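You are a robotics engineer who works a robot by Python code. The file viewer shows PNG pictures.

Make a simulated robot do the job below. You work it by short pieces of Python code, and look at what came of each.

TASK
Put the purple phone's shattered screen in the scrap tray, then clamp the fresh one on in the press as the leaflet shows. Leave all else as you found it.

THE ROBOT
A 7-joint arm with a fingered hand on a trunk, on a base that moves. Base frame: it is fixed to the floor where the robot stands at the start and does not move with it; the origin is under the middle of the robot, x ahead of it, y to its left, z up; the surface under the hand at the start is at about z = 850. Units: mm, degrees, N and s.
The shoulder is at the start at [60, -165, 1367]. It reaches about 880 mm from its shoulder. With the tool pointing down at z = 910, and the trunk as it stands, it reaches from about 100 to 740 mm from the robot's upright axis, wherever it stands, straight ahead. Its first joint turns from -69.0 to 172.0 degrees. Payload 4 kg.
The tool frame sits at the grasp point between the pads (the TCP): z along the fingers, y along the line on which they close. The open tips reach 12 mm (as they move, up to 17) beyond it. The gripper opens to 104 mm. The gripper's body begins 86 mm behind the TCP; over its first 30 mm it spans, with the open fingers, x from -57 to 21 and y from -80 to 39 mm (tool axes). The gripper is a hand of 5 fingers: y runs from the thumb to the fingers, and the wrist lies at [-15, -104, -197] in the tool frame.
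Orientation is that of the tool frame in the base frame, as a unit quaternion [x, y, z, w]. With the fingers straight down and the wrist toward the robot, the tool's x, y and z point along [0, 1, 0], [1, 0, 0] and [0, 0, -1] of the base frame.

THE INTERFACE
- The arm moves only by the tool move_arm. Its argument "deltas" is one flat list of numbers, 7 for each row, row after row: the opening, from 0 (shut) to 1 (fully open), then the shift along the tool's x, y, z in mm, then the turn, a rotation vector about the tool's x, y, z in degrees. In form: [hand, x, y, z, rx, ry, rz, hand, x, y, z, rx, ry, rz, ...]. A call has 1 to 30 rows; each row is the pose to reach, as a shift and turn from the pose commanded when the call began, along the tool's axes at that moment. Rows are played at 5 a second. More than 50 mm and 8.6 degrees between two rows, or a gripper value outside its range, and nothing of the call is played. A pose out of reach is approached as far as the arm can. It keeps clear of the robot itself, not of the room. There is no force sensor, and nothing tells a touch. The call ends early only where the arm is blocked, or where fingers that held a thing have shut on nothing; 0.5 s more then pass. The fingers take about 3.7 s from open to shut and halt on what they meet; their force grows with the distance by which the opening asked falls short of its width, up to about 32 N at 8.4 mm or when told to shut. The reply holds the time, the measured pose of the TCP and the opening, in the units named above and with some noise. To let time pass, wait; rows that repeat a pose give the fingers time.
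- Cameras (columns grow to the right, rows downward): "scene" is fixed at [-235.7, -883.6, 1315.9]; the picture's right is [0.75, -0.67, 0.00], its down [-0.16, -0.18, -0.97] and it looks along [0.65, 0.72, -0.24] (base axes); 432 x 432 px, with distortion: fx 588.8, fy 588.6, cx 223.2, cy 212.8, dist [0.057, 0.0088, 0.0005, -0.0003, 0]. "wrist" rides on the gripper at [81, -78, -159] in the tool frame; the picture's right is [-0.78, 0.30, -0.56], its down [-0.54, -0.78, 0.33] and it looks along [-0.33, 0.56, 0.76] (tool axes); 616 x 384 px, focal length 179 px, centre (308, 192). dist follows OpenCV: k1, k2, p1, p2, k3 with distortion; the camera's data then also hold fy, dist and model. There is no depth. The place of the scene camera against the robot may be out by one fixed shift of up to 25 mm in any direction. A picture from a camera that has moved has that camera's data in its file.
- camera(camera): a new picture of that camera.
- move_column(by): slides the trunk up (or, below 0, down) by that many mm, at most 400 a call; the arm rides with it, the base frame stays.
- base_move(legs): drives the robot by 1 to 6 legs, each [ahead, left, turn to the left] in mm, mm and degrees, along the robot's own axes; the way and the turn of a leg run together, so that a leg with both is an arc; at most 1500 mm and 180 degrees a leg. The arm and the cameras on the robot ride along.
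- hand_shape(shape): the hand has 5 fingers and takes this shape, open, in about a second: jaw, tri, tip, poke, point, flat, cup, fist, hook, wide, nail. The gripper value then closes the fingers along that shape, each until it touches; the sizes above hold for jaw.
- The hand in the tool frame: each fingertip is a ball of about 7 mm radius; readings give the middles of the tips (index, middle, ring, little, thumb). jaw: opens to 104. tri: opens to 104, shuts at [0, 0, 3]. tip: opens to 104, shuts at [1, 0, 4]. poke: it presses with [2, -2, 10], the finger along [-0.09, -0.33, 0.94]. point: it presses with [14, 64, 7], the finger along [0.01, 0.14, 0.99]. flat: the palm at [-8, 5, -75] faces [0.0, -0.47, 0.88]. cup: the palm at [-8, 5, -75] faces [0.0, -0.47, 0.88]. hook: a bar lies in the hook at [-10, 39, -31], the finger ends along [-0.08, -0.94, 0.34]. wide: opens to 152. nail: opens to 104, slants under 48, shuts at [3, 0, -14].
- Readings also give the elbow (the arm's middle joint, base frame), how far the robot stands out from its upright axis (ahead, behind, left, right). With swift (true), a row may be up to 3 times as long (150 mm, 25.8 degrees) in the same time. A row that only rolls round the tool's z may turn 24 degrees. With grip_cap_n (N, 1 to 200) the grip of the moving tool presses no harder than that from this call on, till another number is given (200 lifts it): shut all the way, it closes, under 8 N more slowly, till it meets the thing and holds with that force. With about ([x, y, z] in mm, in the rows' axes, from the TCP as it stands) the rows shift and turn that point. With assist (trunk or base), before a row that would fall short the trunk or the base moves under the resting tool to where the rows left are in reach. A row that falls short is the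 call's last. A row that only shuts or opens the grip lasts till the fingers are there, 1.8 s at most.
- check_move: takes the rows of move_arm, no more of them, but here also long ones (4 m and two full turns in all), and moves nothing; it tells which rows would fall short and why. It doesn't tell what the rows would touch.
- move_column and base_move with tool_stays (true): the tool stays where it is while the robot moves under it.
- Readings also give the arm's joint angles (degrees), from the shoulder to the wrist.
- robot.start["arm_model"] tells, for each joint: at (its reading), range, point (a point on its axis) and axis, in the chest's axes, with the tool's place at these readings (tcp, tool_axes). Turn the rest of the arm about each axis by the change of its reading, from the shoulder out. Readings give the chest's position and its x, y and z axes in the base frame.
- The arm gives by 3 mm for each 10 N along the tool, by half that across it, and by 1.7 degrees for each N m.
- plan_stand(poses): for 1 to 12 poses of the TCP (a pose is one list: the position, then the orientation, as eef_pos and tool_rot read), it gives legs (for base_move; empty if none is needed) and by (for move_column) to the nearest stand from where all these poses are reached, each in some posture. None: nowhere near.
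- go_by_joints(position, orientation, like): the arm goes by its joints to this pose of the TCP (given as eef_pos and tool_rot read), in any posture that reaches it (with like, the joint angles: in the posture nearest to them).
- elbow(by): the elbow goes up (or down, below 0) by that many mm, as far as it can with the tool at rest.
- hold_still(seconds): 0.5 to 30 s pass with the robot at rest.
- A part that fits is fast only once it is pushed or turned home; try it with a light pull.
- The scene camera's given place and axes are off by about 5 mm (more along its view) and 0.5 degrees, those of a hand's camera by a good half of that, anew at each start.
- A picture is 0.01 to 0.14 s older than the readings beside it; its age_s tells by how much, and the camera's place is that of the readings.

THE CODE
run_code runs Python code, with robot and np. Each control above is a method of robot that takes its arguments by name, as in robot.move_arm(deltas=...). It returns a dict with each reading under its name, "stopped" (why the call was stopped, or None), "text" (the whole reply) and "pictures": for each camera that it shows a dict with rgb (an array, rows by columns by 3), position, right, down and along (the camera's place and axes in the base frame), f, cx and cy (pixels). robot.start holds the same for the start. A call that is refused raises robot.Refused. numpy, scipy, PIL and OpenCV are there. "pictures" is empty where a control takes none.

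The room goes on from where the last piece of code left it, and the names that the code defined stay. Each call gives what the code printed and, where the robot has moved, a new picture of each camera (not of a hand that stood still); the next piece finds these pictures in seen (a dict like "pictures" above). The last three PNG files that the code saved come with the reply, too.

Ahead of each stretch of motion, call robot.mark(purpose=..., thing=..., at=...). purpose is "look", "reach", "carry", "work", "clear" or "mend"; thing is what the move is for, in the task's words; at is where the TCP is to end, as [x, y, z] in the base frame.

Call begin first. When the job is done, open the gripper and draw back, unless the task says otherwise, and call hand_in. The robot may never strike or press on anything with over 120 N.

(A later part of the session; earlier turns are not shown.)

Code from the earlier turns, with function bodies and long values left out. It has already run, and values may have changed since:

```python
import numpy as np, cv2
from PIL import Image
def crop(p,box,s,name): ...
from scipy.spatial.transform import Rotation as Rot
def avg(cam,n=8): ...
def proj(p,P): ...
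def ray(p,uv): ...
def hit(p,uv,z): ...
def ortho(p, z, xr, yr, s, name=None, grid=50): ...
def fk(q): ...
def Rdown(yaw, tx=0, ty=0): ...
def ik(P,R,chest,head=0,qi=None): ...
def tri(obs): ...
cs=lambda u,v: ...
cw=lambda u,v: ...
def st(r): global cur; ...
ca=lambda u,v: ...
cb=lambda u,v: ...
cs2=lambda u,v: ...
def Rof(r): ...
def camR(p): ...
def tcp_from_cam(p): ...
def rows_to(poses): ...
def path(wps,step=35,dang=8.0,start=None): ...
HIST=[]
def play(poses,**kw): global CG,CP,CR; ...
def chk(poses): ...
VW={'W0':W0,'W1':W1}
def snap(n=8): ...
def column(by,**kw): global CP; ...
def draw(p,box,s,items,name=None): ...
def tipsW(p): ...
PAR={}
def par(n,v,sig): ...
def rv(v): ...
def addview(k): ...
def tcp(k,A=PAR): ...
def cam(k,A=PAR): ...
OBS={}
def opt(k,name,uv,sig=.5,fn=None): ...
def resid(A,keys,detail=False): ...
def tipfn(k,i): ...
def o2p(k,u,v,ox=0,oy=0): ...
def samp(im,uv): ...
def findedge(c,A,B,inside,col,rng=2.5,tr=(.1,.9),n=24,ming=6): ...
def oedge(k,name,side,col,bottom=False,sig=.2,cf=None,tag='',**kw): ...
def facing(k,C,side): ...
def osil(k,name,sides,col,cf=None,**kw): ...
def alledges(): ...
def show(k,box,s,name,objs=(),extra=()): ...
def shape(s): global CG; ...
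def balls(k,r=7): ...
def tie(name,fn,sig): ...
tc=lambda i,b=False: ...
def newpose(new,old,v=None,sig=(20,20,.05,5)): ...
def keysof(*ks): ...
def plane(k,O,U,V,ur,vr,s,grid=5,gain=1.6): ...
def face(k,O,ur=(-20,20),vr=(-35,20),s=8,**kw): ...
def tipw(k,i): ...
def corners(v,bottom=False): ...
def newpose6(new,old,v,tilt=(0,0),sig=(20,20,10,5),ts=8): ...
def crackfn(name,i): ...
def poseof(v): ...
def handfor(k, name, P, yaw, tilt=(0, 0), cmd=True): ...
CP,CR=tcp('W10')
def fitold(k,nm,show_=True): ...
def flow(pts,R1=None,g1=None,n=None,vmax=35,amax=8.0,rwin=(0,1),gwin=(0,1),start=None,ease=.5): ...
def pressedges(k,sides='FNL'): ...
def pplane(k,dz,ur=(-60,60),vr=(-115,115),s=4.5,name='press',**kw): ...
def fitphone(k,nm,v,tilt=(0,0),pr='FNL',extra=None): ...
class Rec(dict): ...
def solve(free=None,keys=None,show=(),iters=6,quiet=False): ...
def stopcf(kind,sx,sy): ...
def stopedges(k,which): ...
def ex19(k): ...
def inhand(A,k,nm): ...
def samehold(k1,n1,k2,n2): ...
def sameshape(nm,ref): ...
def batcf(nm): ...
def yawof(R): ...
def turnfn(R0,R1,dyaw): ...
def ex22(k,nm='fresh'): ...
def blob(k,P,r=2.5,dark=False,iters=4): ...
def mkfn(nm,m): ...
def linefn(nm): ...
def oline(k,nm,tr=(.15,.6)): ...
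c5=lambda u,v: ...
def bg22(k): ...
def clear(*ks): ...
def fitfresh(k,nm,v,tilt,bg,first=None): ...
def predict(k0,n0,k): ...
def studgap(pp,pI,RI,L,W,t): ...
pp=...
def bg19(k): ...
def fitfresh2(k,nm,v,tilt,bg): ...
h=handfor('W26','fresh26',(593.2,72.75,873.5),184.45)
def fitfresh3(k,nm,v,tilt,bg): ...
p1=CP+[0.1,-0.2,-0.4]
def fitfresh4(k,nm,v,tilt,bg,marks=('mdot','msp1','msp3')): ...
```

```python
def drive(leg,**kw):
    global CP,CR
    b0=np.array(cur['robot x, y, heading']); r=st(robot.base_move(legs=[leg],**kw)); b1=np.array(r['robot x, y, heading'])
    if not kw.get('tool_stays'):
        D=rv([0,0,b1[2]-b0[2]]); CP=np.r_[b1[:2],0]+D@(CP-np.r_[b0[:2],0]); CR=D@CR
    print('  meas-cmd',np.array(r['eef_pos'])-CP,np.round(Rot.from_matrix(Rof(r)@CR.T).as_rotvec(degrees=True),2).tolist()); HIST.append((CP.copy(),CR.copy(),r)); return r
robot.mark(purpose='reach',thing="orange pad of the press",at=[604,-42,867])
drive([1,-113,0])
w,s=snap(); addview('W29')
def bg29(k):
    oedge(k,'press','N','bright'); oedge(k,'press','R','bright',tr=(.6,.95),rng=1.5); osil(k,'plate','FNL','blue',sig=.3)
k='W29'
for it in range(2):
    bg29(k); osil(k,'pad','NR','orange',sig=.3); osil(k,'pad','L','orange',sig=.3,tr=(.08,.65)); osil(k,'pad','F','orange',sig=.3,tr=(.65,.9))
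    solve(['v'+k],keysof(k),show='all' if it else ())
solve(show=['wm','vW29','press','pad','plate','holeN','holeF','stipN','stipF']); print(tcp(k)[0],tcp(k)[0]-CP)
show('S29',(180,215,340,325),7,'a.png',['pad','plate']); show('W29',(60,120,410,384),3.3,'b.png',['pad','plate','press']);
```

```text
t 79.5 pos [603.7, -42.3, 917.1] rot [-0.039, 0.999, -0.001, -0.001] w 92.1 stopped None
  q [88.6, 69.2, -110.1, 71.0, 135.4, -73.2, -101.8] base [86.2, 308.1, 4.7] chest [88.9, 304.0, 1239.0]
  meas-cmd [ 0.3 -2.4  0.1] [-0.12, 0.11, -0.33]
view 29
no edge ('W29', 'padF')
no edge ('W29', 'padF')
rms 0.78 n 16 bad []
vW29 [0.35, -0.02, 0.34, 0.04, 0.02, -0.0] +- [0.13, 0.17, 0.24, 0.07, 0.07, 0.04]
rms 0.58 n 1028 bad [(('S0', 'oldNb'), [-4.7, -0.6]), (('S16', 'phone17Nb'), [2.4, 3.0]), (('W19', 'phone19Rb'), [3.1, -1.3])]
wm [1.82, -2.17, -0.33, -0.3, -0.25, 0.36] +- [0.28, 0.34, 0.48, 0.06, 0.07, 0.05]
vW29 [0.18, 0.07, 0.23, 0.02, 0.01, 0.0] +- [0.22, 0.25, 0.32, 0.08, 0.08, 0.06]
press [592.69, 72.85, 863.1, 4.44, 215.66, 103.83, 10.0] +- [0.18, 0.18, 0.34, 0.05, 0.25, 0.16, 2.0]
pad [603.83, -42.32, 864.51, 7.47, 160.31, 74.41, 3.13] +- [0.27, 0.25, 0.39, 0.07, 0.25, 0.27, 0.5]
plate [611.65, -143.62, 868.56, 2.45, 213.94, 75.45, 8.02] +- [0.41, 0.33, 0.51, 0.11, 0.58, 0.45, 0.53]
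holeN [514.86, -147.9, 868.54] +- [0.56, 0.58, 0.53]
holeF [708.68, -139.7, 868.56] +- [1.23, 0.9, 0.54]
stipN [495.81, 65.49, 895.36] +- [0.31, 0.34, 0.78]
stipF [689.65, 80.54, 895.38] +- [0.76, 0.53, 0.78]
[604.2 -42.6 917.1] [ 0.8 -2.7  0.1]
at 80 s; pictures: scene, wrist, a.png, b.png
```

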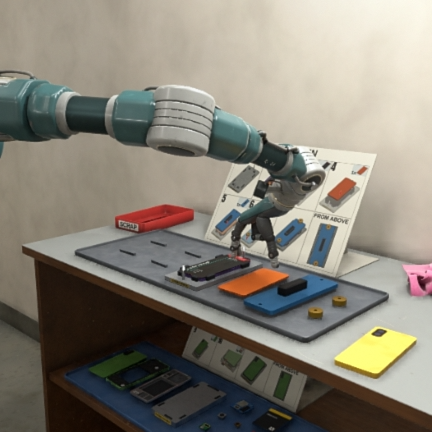

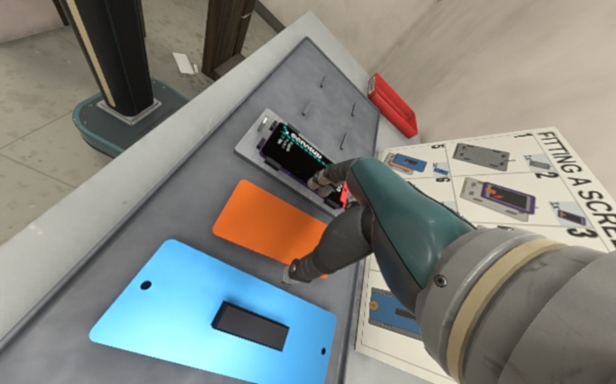

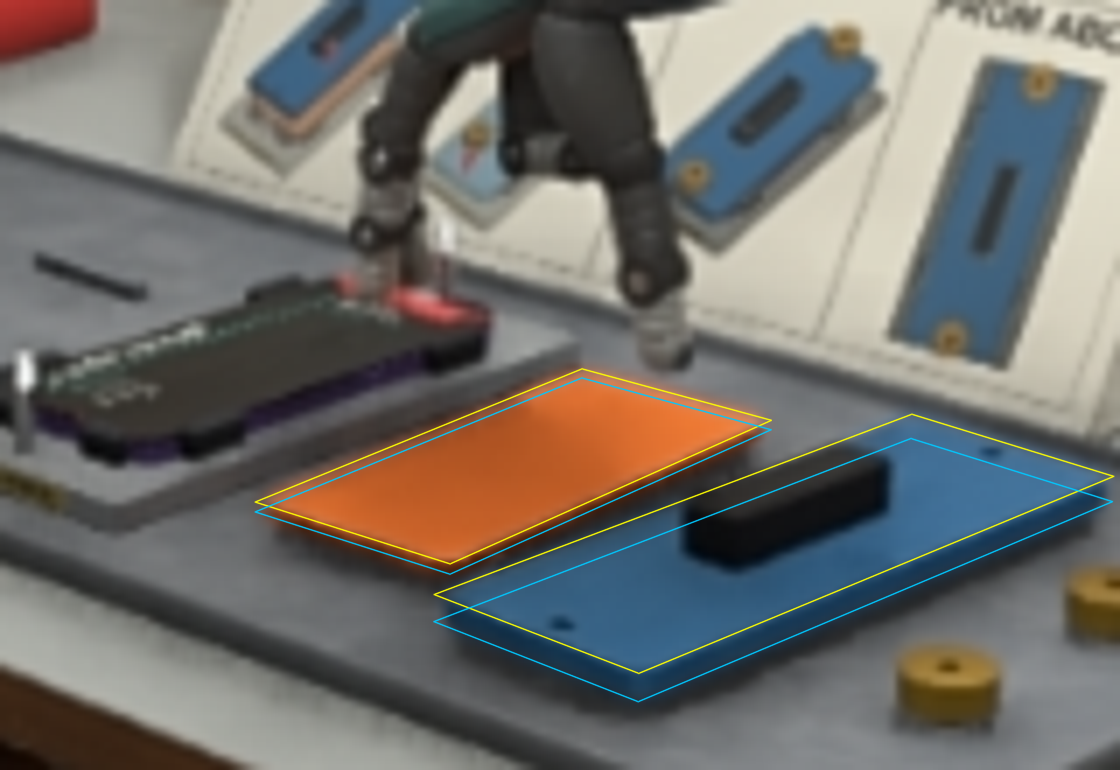

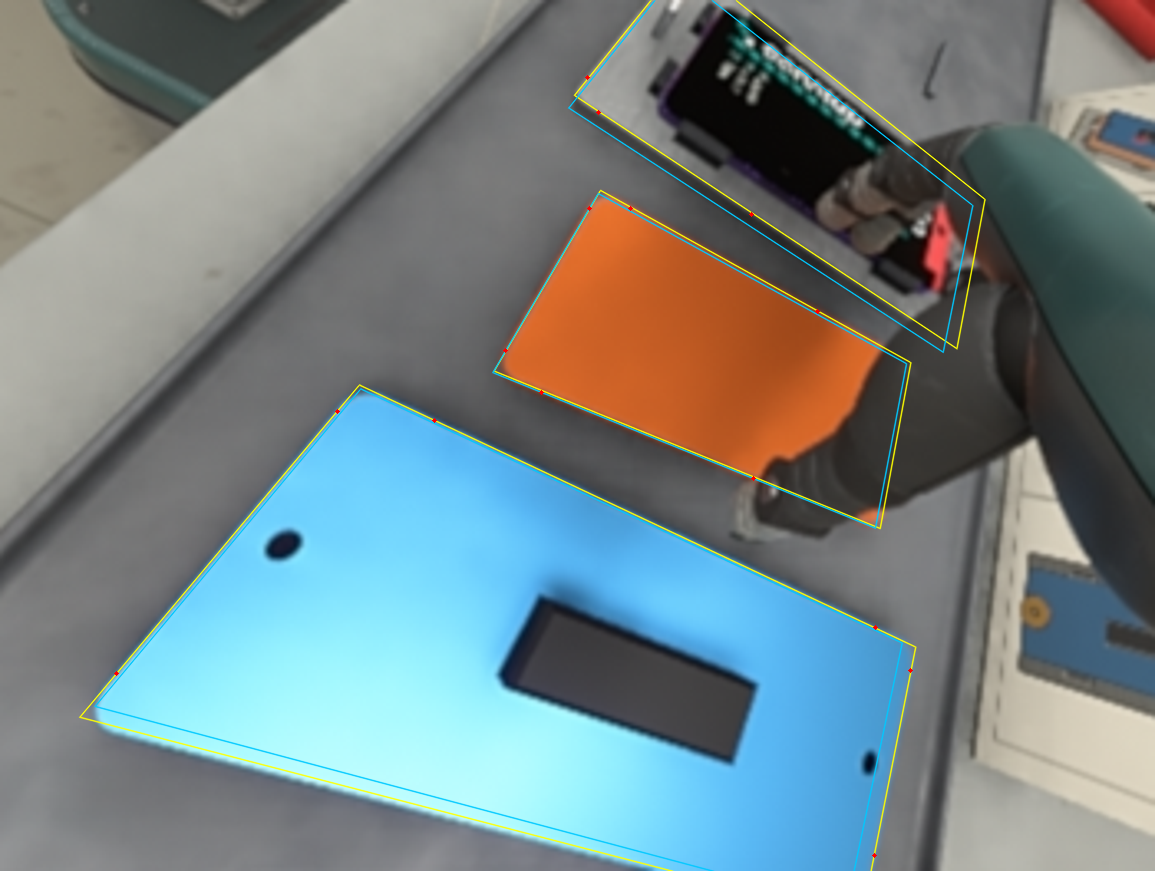

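```python
CP,CR=tcp('W29'); CP=CP.copy()
Rg=Rdown(97.5,0); p1=np.array([603.9,-42.9,867.3])
play(flow([p1+[0,0,18],p1],Rg,0.81,vmax=14,rwin=(0,.6),gwin=(0,.4))+[(p1,Rg,0.81),(p1,Rg,0.55),(p1,Rg,0.55),(p1,Rg,0.55)],grip_cap_n=7)
if not cur['stopped'] and cur['grip_width']>66:
    robot.mark(purpose='carry',thing="orange pad of the press",at=[593,72.5,880])
    play(path([(p1+[0,0,3],Rg,.55,3),(p1+[0,0,17],Rg,0.55,7)]))
w,s=snap(); addview('W30')
def fitpad(k,nm,v,tilt,bg):
    sk='S'+k[1:]; clear(k,sk); newpose6(nm,'pad',v,tilt)
    for it in range(3):
        bg(k); osil(k,nm,'NR','orange',sig=.25,rng=3.5,n=36); osil(k,nm,'L','orange',sig=.25,tr=(.08,.42),rng=3.5); osil(k,nm,'F','orange',sig=.3,tr=(.6,.88),rng=3.5)
        osil(sk,nm,'FL','orange',rng=2.5,sig=.3)
        for s_ in 'RN': oedge(sk,nm,s_,'bright',rng=2,sig=.3)
        solve(['v'+k,nm],keysof(k,sk),show='all' if it==2 else ())
    P,R=tcp(k); print(P,P-VW[k]['CP']); print((corners(PAR[nm])-P)@R)
fitpad('W30','pad30',[603.8,-42.3,881.5,7.5],(0,0),bg29)
show('S30',(180,215,340,325),7,'a.png',['pad30']); show('W30',(170,120,410,340),4.5,'b.png',['pad30']);
```

```text
t 82.6 pos [603.7, -42.8, 867.6] rot [-0.064, 0.998, 0.0, -0.002] w 69.3 stopped None
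  q [81.0, 65.3, -108.9, 65.3, 137.4, -71.5, -109.1] base [86.3, 307.8, 4.7] chest [89.0, 304.2, 1239.0]
  rows 10 meas-cmd [-0.2  0.1  0.3] [-0.01, 0.23, -0.16]
  tips [[9.1, 41.2, 4.2], [-9.3, 41.0, 3.7], [-24.3, -6.8, -62.7], [-36.6, -7.2, -68.0], [1.3, -44.8, 2.6]]
t 83.7 pos [604.0, -42.4, 884.6] rot [-0.063, 0.998, 0.0, -0.001] w 69.8 stopped None
  q [82.8, 66.6, -108.2, 67.0, 136.1, -72.8, -107.1] base [86.3, 307.8, 4.7] chest [88.9, 304.2, 1239.0]
  rows 3 meas-cmd [0.1 0.5 0.3] [-0.01, 0.11, -0.28]
  tips [[9.1, 41.2, 4.2], [-9.3, 41.0, 3.7], [-25.0, -3.5, -66.3], [-36.7, -4.6, -71.0], [-0.6, -44.0, 2.7]]
view 30
rms 0.31 n 26 bad []
vW30 [0.05, 0.03, -0.0, -0.0, -0.01, 0.02] +- [0.11, 0.16, 0.18, 0.07, 0.07, 0.04]
pad30 [603.74, -43.91, 881.76, 7.17, 160.31, 74.41, 3.13, -0.54, 1.62] +- [0.19, 0.24, 0.24, 0.15, 0.05, 0.05, 0.05, 0.33, 0.18]
[603.8 -43.2 884.8] [-0.1 -0.3  0.5]
[[-80.   36.4   5.5]
 [-79.9 -38.    4.7]
 [ 80.3 -37.8   0.5]
 [ 80.2  36.6   1.2]]
at 84 s; pictures: scene, wrist, a.png, b.png
```

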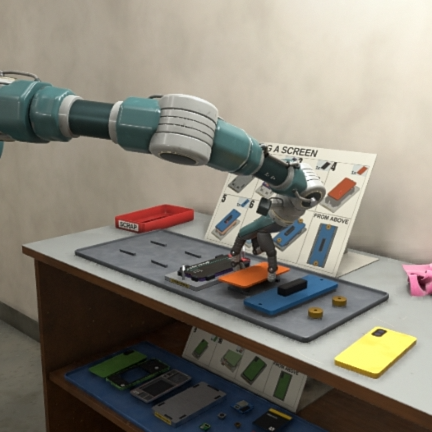

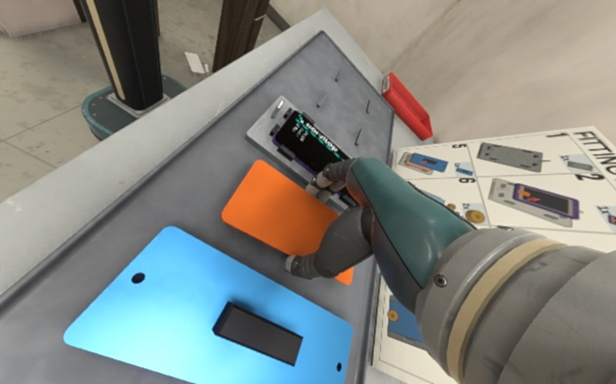

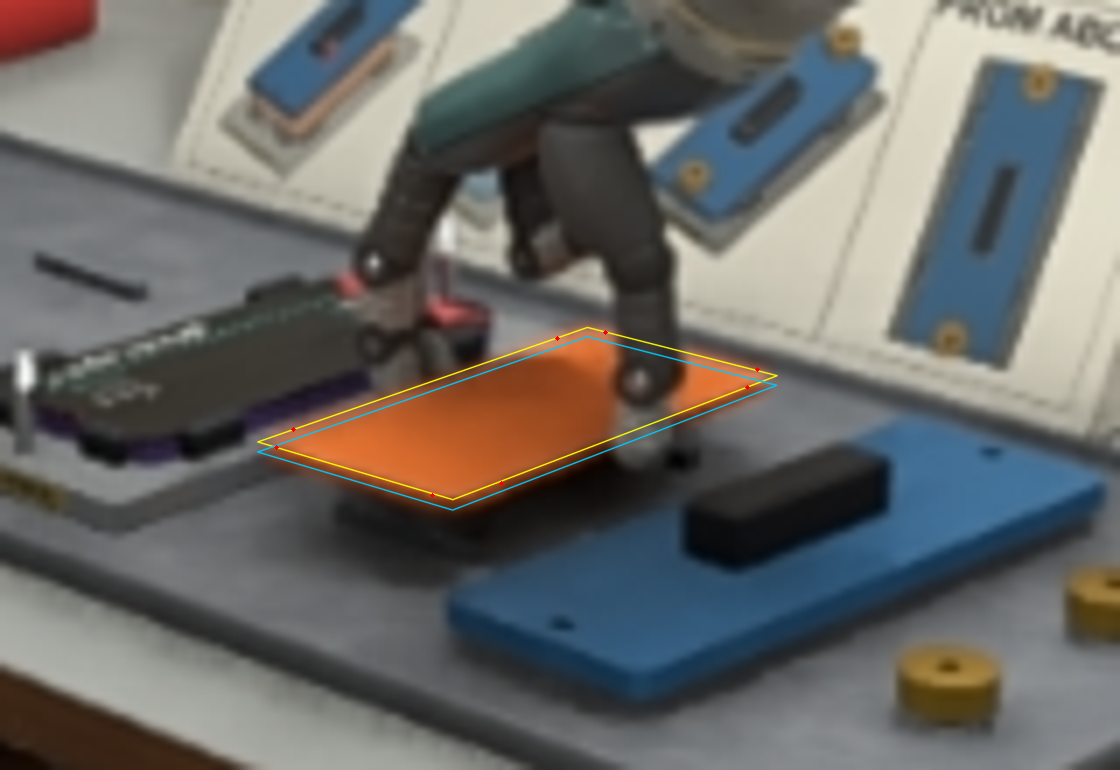

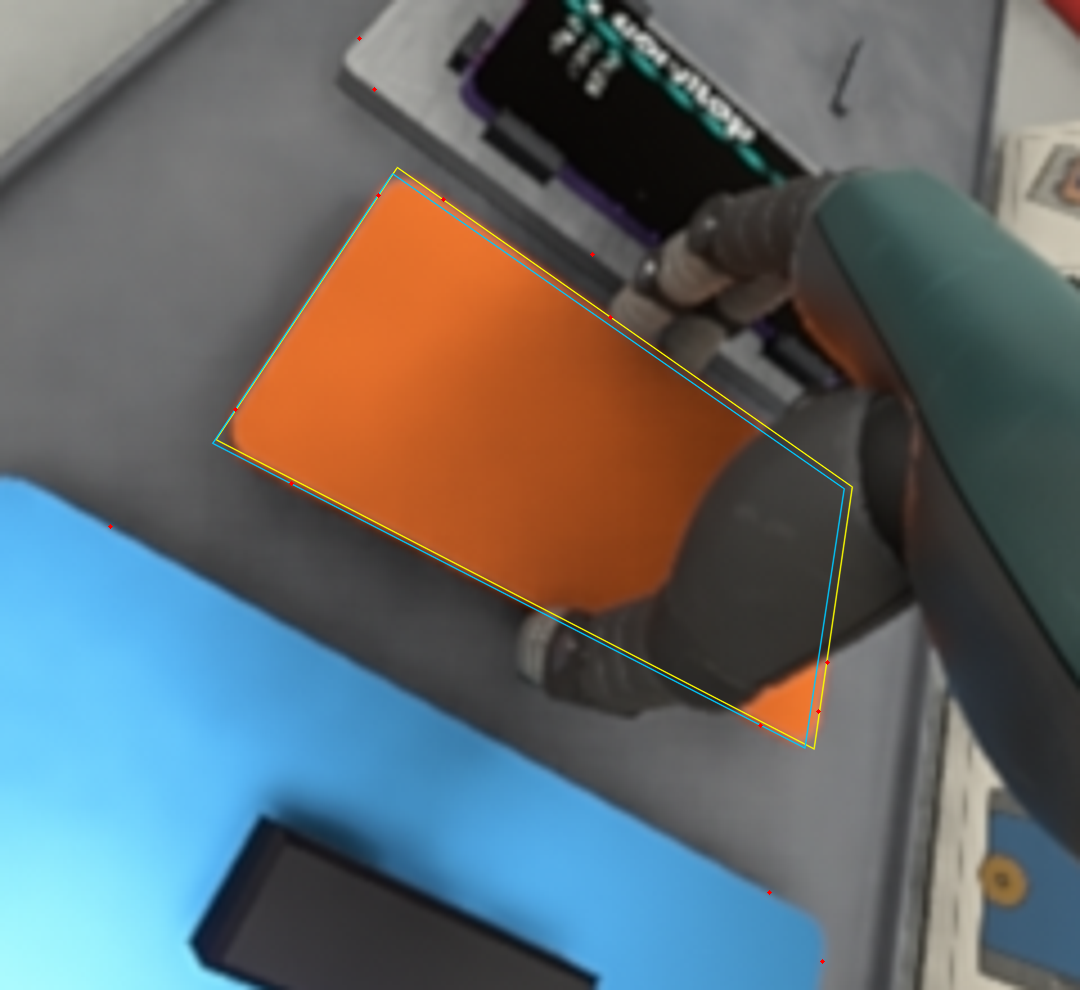

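```python
h=handfor('W30','pad30',(593.0,72.6,889.5),4.44); print(h[0])
pp=flow([(602,-28,899),(595,50,901),h[0]],h[1],vmax=24,rwin=(0,.7)); print(min(studgap(pp,*inhand(PAR,'W30','pad30'),161,74,4)))
play(pp)
w,s=snap(); addview('W31')
def bg31(k):
    pressedges(k,'NR'); stopedges(k,[('s',-1,-1,'R'),('s',1,-1,'R'),('e',-1,1,'N'),('e',-1,-1,'N')])
    oedge(k,'press','F','bright',tr=(.6,.93)); oedge(k,'press','L','bright',tr=(.03,.12),n=8,sig=.3)
fitpad('W31','pad31',*predict('W30','pad30','W31'),bg31)
show('S31',(150,215,280,305),9,'a.png',['pad31']); show('W31',(170,120,410,340),4.5,'b.png',['pad31']);
```

```text
[593.1  73.6 892. ]
16.4
t 86.0 pos [593.0, 74.8, 892.1] rot [-0.042, 0.999, 0.005, 0.013] w 69.3 stopped None
  q [86.7, 66.1, -111.2, 87.6, 131.3, -56.4, -89.8] base [86.3, 307.8, 4.7] chest [89.2, 303.4, 1239.2]
  rows 10 meas-cmd [-0.1  1.2  0.1] [-0.03, 0.1, 0.04]
  tips [[9.1, 41.2, 4.2], [-9.3, 41.0, 3.7], [-25.0, -3.5, -66.3], [-36.7, -4.6, -71.0], [0.7, -43.9, 2.4]]
view 31
rms 0.98 n 32 bad []
vW31 [0.54, -0.73, -0.16, -0.01, -0.01, 0.0] +- [0.1, 0.11, 0.2, 0.08, 0.07, 0.05]
pad31 [592.55, 71.83, 889.15, 4.29, 160.32, 74.41, 3.12, 1.66, -0.98] +- [0.19, 0.22, 0.26, 0.16, 0.05, 0.05, 0.05, 0.4, 0.2]
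[593.   73.6 892.2] [-0.1  0.1  0.1]
[[-79.9  34.6   3.1]
 [-79.1 -39.8   4.6]
 [ 81.2 -38.2   2.8]
 [ 80.4  36.2   1.4]]
at 86 s; pictures: scene, wrist, a.png, b.png
```

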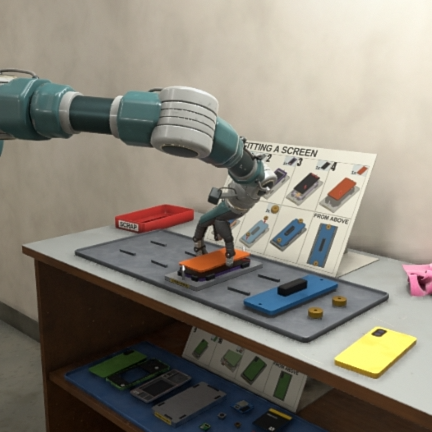

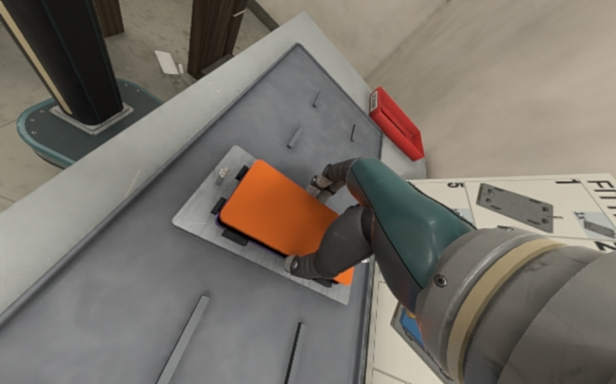

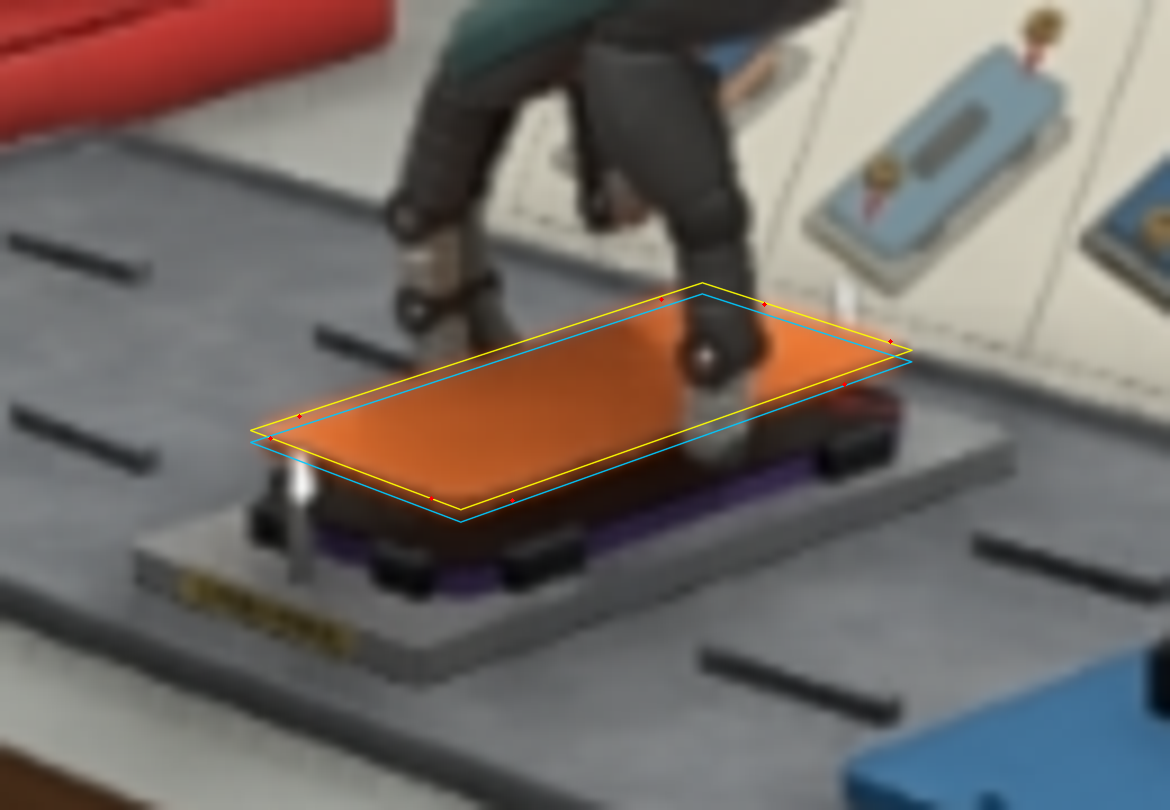

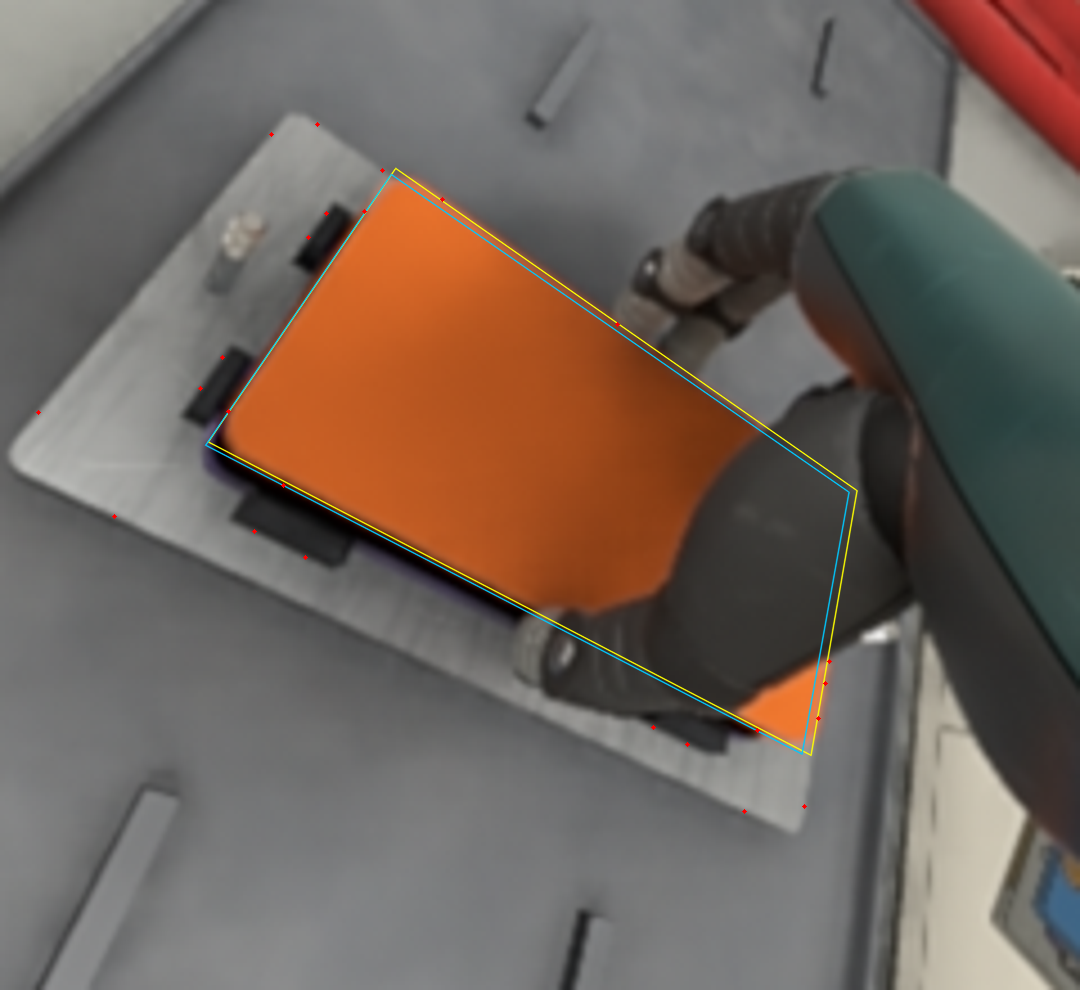

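```python
h=handfor('W31','pad31',(592.8,72.4,877.3),4.44,(1.0,-0.2)); print(h[0])
play(path([(h[0]+[0,0,7],h[1],None,5),(h[0],h[1],None,2.4)]))
w,s=snap(); addview('W32')
robot.mark(purpose='clear',thing="orange pad of the press",at=[594,72,925])
p1=CP.copy()
play([(p1,CR,0.72),(p1,CR,0.81)]+flow([p1+[0,0,20],(594,72,925)],Rdown(92.5,0),g1=0.81,start=(p1,CR,.81),vmax=16,rwin=(.3,1)))
w,s=snap(); addview('W33')
fitpad('W33','pad33',[592.8,72.6,877.2,4.4],(0,0),bg31); print(corners(PAR['pad33']))
show('S33',(150,215,280,305),9,'a.png'); show('W33',(150,130,390,350),4.5,'b.png');
Image.fromarray(np.hstack([pplane('W33',14,grid=10,gain=1.2,s=4),pplane('W32',14,grid=10,gain=1.2,s=4),pplane('S33',14,grid=10,gain=1.2,s=4)])).save('c.png')
```

```text
[593.4  74.2 880.2]
t 87.0 pos [593.6, 75.5, 880.3] rot [-0.043, 0.999, 0.0, 0.007] w 69.3 stopped None
  q [85.3, 64.9, -111.3, 86.3, 131.1, -56.0, -89.8] base [86.3, 307.8, 4.7] chest [89.3, 303.4, 1239.2]
  rows 4 meas-cmd [0.2 1.3 0.1] [0.08, 0.04, -0.01]
  tips [[9.1, 41.2, 4.2], [-9.3, 41.0, 3.7], [-25.0, -3.5, -66.3], [-36.7, -4.6, -71.0], [0.7, -43.9, 2.4]]
view 32
t 89.2 pos [593.2, 73.3, 925.8] rot [-0.023, 1.0, 0.002, 0.0] w 83.3 stopped None
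  q [89.6, 67.6, -109.3, 89.4, 129.3, -60.0, -83.2] base [86.3, 307.8, 4.7] chest [89.0, 303.4, 1239.2]
  rows 6 meas-cmd [-0.8  1.3  0.8] [0.23, 0.0, 0.14]
  tips [[9.1, 48.4, 3.9], [-8.8, 48.8, 3.9], [-24.9, -7.0, -56.5], [-35.8, -7.4, -62.6], [-0.4, -51.2, 2.7]]
view 33
no edge ('W33', 'stops1-1Rb')
no edge ('W33', 'pad33F')
no edge ('W33', 'stops1-1Rb')
no edge ('W33', 'pad33F')
no edge ('W33', 'stops1-1Rb')
no edge ('W33', 'pad33F')
rms 0.52 n 28 bad []
vW33 [0.22, 0.29, -0.63, 0.01, 0.0, -0.0] +- [0.14, 0.15, 0.24, 0.08, 0.07, 0.06]
pad33 [593.14, 73.13, 876.34, 4.39, 160.31, 74.42, 3.13, -0.09, 0.1] +- [0.22, 0.26, 0.29, 0.22, 0.05, 0.05, 0.05, 0.4, 0.22]
[593.2  72.9 925.2] [-0.8  0.9  0.2]
[[-78.9  39.7  49.2]
 [-81.2 -34.7  48.9]
 [ 79.  -39.6  48.4]
 [ 81.3  34.8  48.8]]
[[670.2 116.4 876.1]
 [675.9  42.2 876.3]
 [516.1  29.9 876.5]
 [510.4 104.1 876.4]]
at 89 s; pictures: scene, wrist, a.png, b.png, c.png
```

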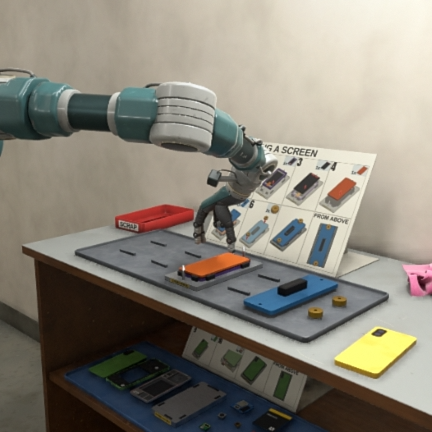

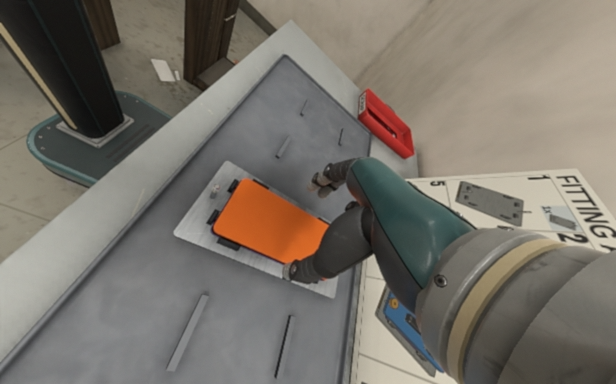

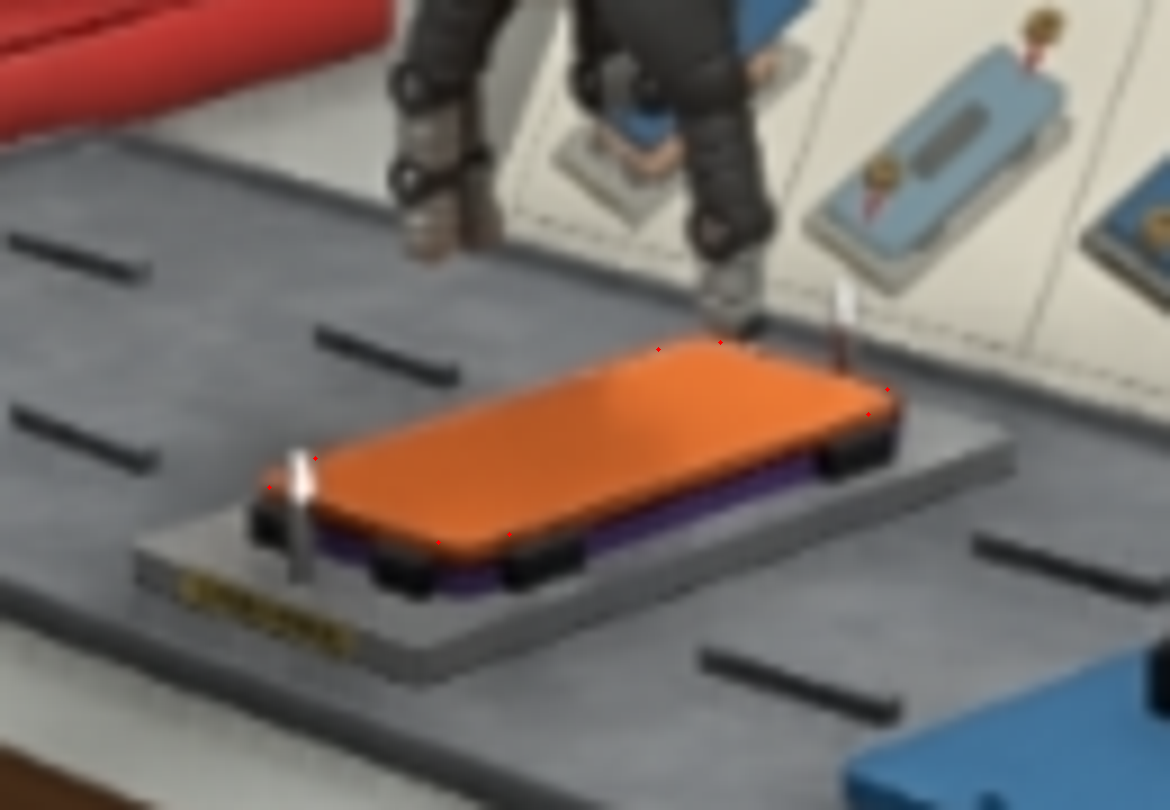

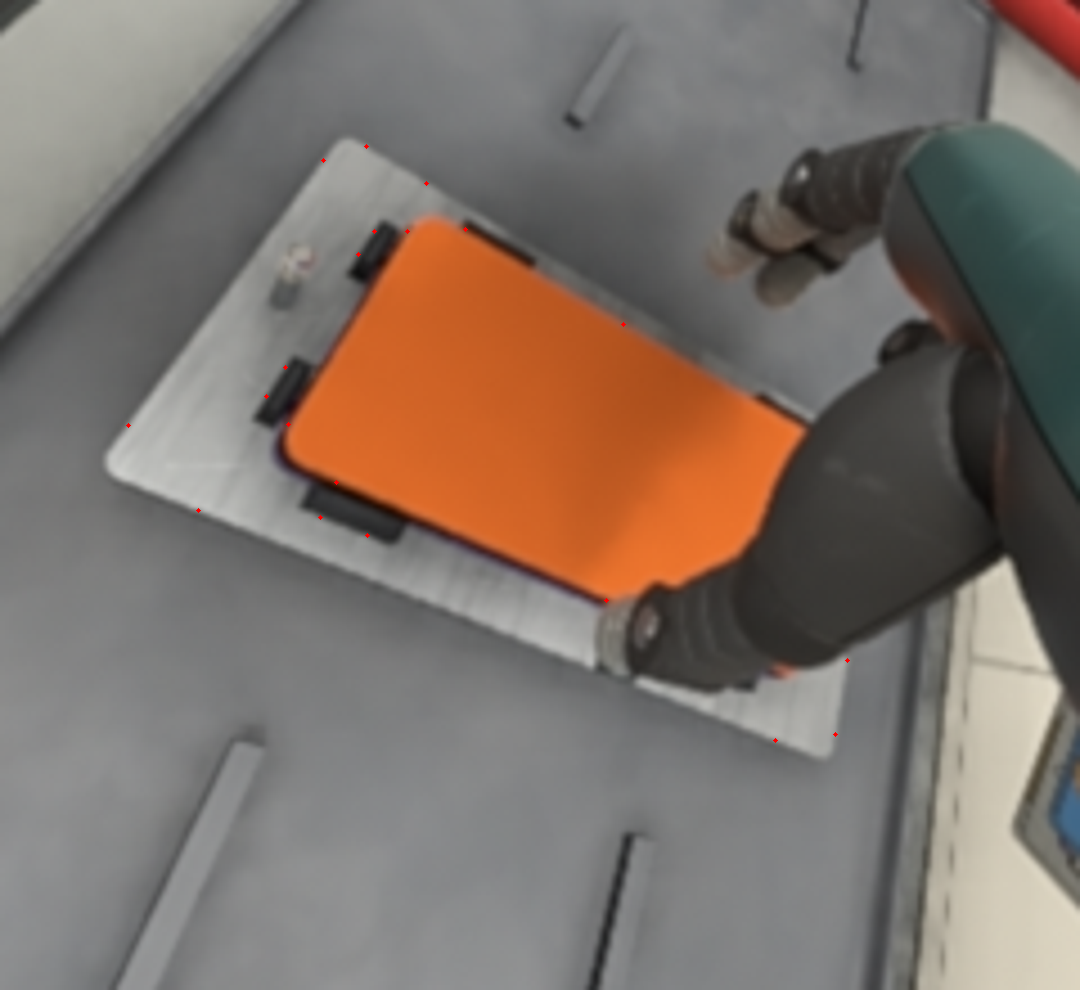

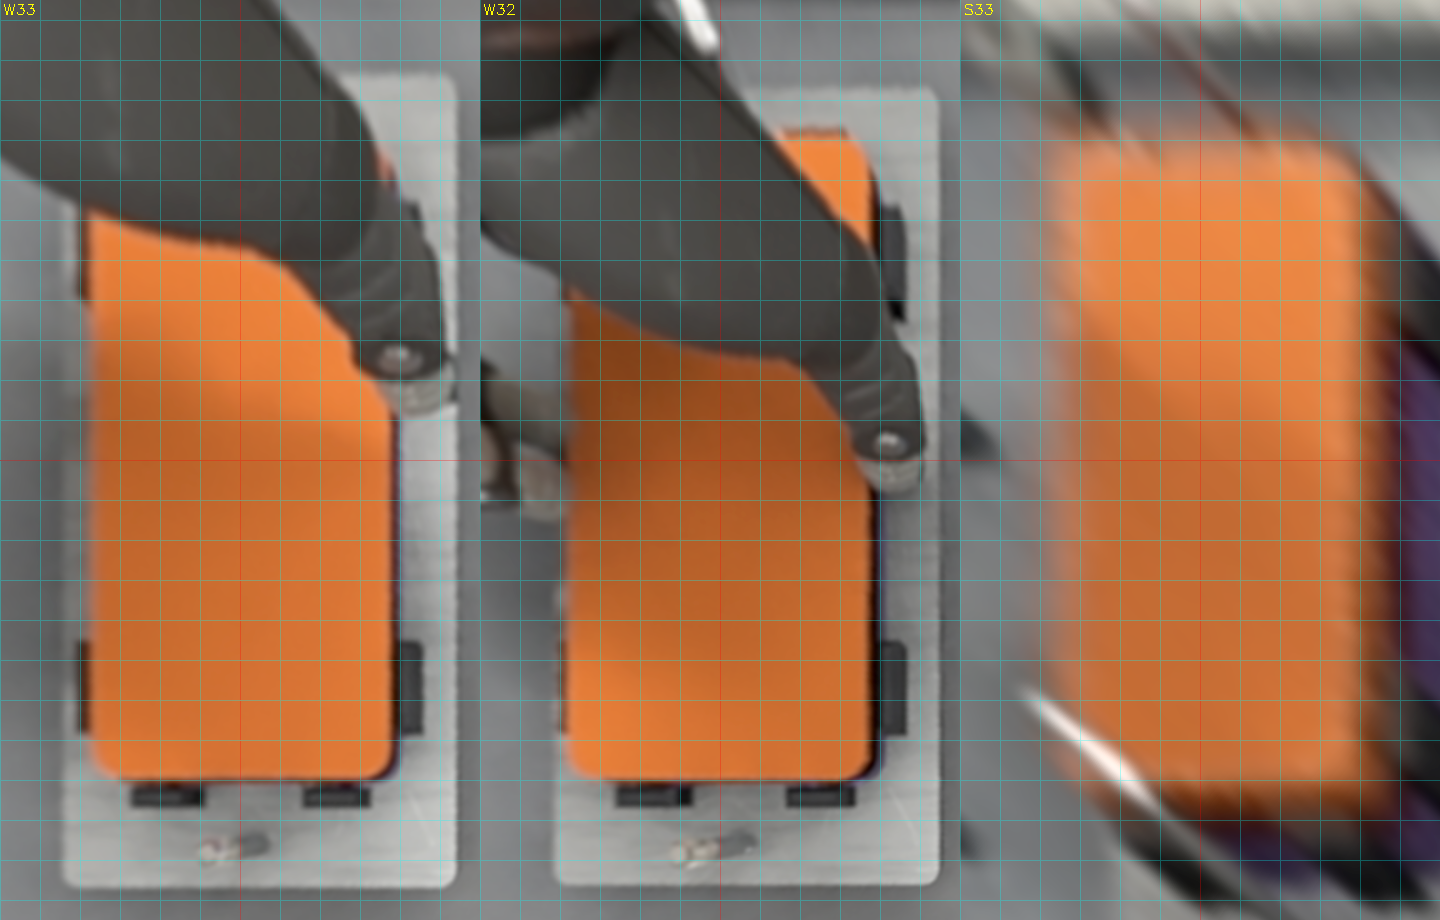

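```python
Z=np.array([0,0,1.]); X_=np.array([1.,0,0]); Y_=np.array([0,1.,0])
def top(k,P,r=20,s=8,**kw): return plane(k,np.array(P,float),-Y_,-X_,(-r,r),(-r,r),s,**kw)
Image.fromarray(np.hstack([pplane(k,dz,name='plate',grid=10,gain=1.3,s=4,ur=(-42,42)) for k,dz in(('W29',0),('W29',16),('W0',16),('S33',16))])).save('a.png')
Image.fromarray(np.vstack([np.hstack([face(k,PAR['stipN'],ur=(-12,12),vr=(-8,32),s=12,gain=1,grid=2) for k in('W17','W4','W29','S16')]),np.hstack([face(k,PAR[n],ur=(-12,12),vr=(-8,32),s=12,gain=1,grid=2) for k,n in(('W30','stipN'),('W27','stipN'),('W2','stipF'),('W23','stipF'))])])).save('b.png')
Image.fromarray(np.vstack([np.hstack([top(k,PAR[n],gain=1) for k in('W0','W1')]+[face(k,PAR[n],vr=(-15,25),gain=1) for k in('S0','S33')]) for n in('nutN','nutF')])).save('c.png')
for ch in([107,87,1239],[107,87,1340]):
  for n,P in(('near',(496,65.4,897)),('far',(689.5,80.4,897))):
    out=[]; q=np.array(cur['joint angles'])
    for yaw in(95,140,120,90,45,0,-30,-60,-80,-100):
        q,e,el=ik(P,Rdown(yaw),np.array(ch),4.7,q); out.append((yaw,q.round().astype(int).tolist(),round(float(e),1),int(el[2])))
    print(ch,n); [print('   ',o) for o in out[1:]]
```

```text
[107, 87, 1239] near
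    (140, [82, 43, -105, 104, 118, -65, -87], 0.0, 1198)
    (120, [82, 49, -106, 110, 114, -52, -70], 0.0, 1203)
    (90, [81, 56, -107, 120, 90, -37, -28], 0.0, 1202)
    (45, [59, 58, -89, 134, 35, -55, 46], 0.0, 1140)
    (0, [50, 43, -83, 136, 18, -97, 90], 0.0, 1075)
    (-30, [62, 32, -94, 130, 31, -115, 126], 0.0, 1098)
    (-60, [77, 23, -105, 120, 59, -115, 164], 0.0, 1161)
    (-80, [75, 23, -100, 111, 69, -115, 172], 25.5, 1156)
    (-100, [72, 25, -94, 99, 76, -115, 172], 73.2, 1143)
[107, 87, 1239] far
    (140, [82, 17, -105, 45, 132, -86, -114], 0.0, 1188)
    (120, [83, 25, -105, 57, 134, -71, -96], 0.0, 1195)
    (90, [87, 34, -111, 75, 130, -45, -66], 0.0, 1217)
    (45, [77, 42, -97, 95, 66, -40, 22], 0.0, 1179)
    (0, [71, 36, -91, 101, 36, -72, 80], 0.0, 1148)
    (-30, [70, 27, -88, 95, 36, -93, 104], 0.0, 1132)
    (-60, [68, 18, -83, 82, 39, -110, 124], 0.0, 1116)
    (-80, [69, 12, -83, 72, 47, -115, 139], 0.0, 1124)
    (-100, [74, 8, -89, 60, 63, -115, 155], 0.0, 1148)
[107, 87, 1340] near
    (140, [72, 38, -108, 93, 115, -58, -95], 0.0, 1249)
    (120, [72, 43, -110, 99, 112, -45, -79], 0.0, 1254)
    (90, [68, 51, -108, 109, 85, -29, -34], 0.0, 1249)
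    (45, [36, 53, -78, 121, 23, -48, 40], 0.0, 1166)
    (0, [24, 40, -70, 124, 0, -85, 78], 0.0, 1093)
    (-30, [20, 27, -64, 118, -7, -107, 95], 0.0, 1052)
    (-60, [3, 2, -39, 109, -36, -115, 89], 0.0, 1001)
    (-80, [0, -13, -26, 103, -52, -115, 92], 0.0, 1011)
    (-100, [1, -23, -15, 97, -59, -115, 103], 11.3, 1029)
[107, 87, 1340] far
    (140, [71, 6, -106, 21, 131, -87, -128], 0.0, 1222)
    (120, [72, 18, -105, 42, 134, -69, -107], 0.0, 1234)
    (90, [75, 29, -110, 63, 133, -42, -77], 0.0, 1256)
    (45, [59, 38, -86, 84, 57, -37, 15], 0.0, 1196)
    (0, [49, 31, -76, 90, 21, -67, 72], 0.0, 1148)
    (-30, [48, 21, -72, 84, 14, -88, 94], 0.0, 1127)
    (-60, [48, 11, -66, 71, 13, -104, 113], 0.0, 1119)
    (-80, [49, 4, -60, 59, 13, -110, 125], 0.0, 1124)
    (-100, [52, -2, -54, 45, 15, -113, 138], 0.0, 1140)
at 89 s; pictures: a.png, b.png, c.png
```

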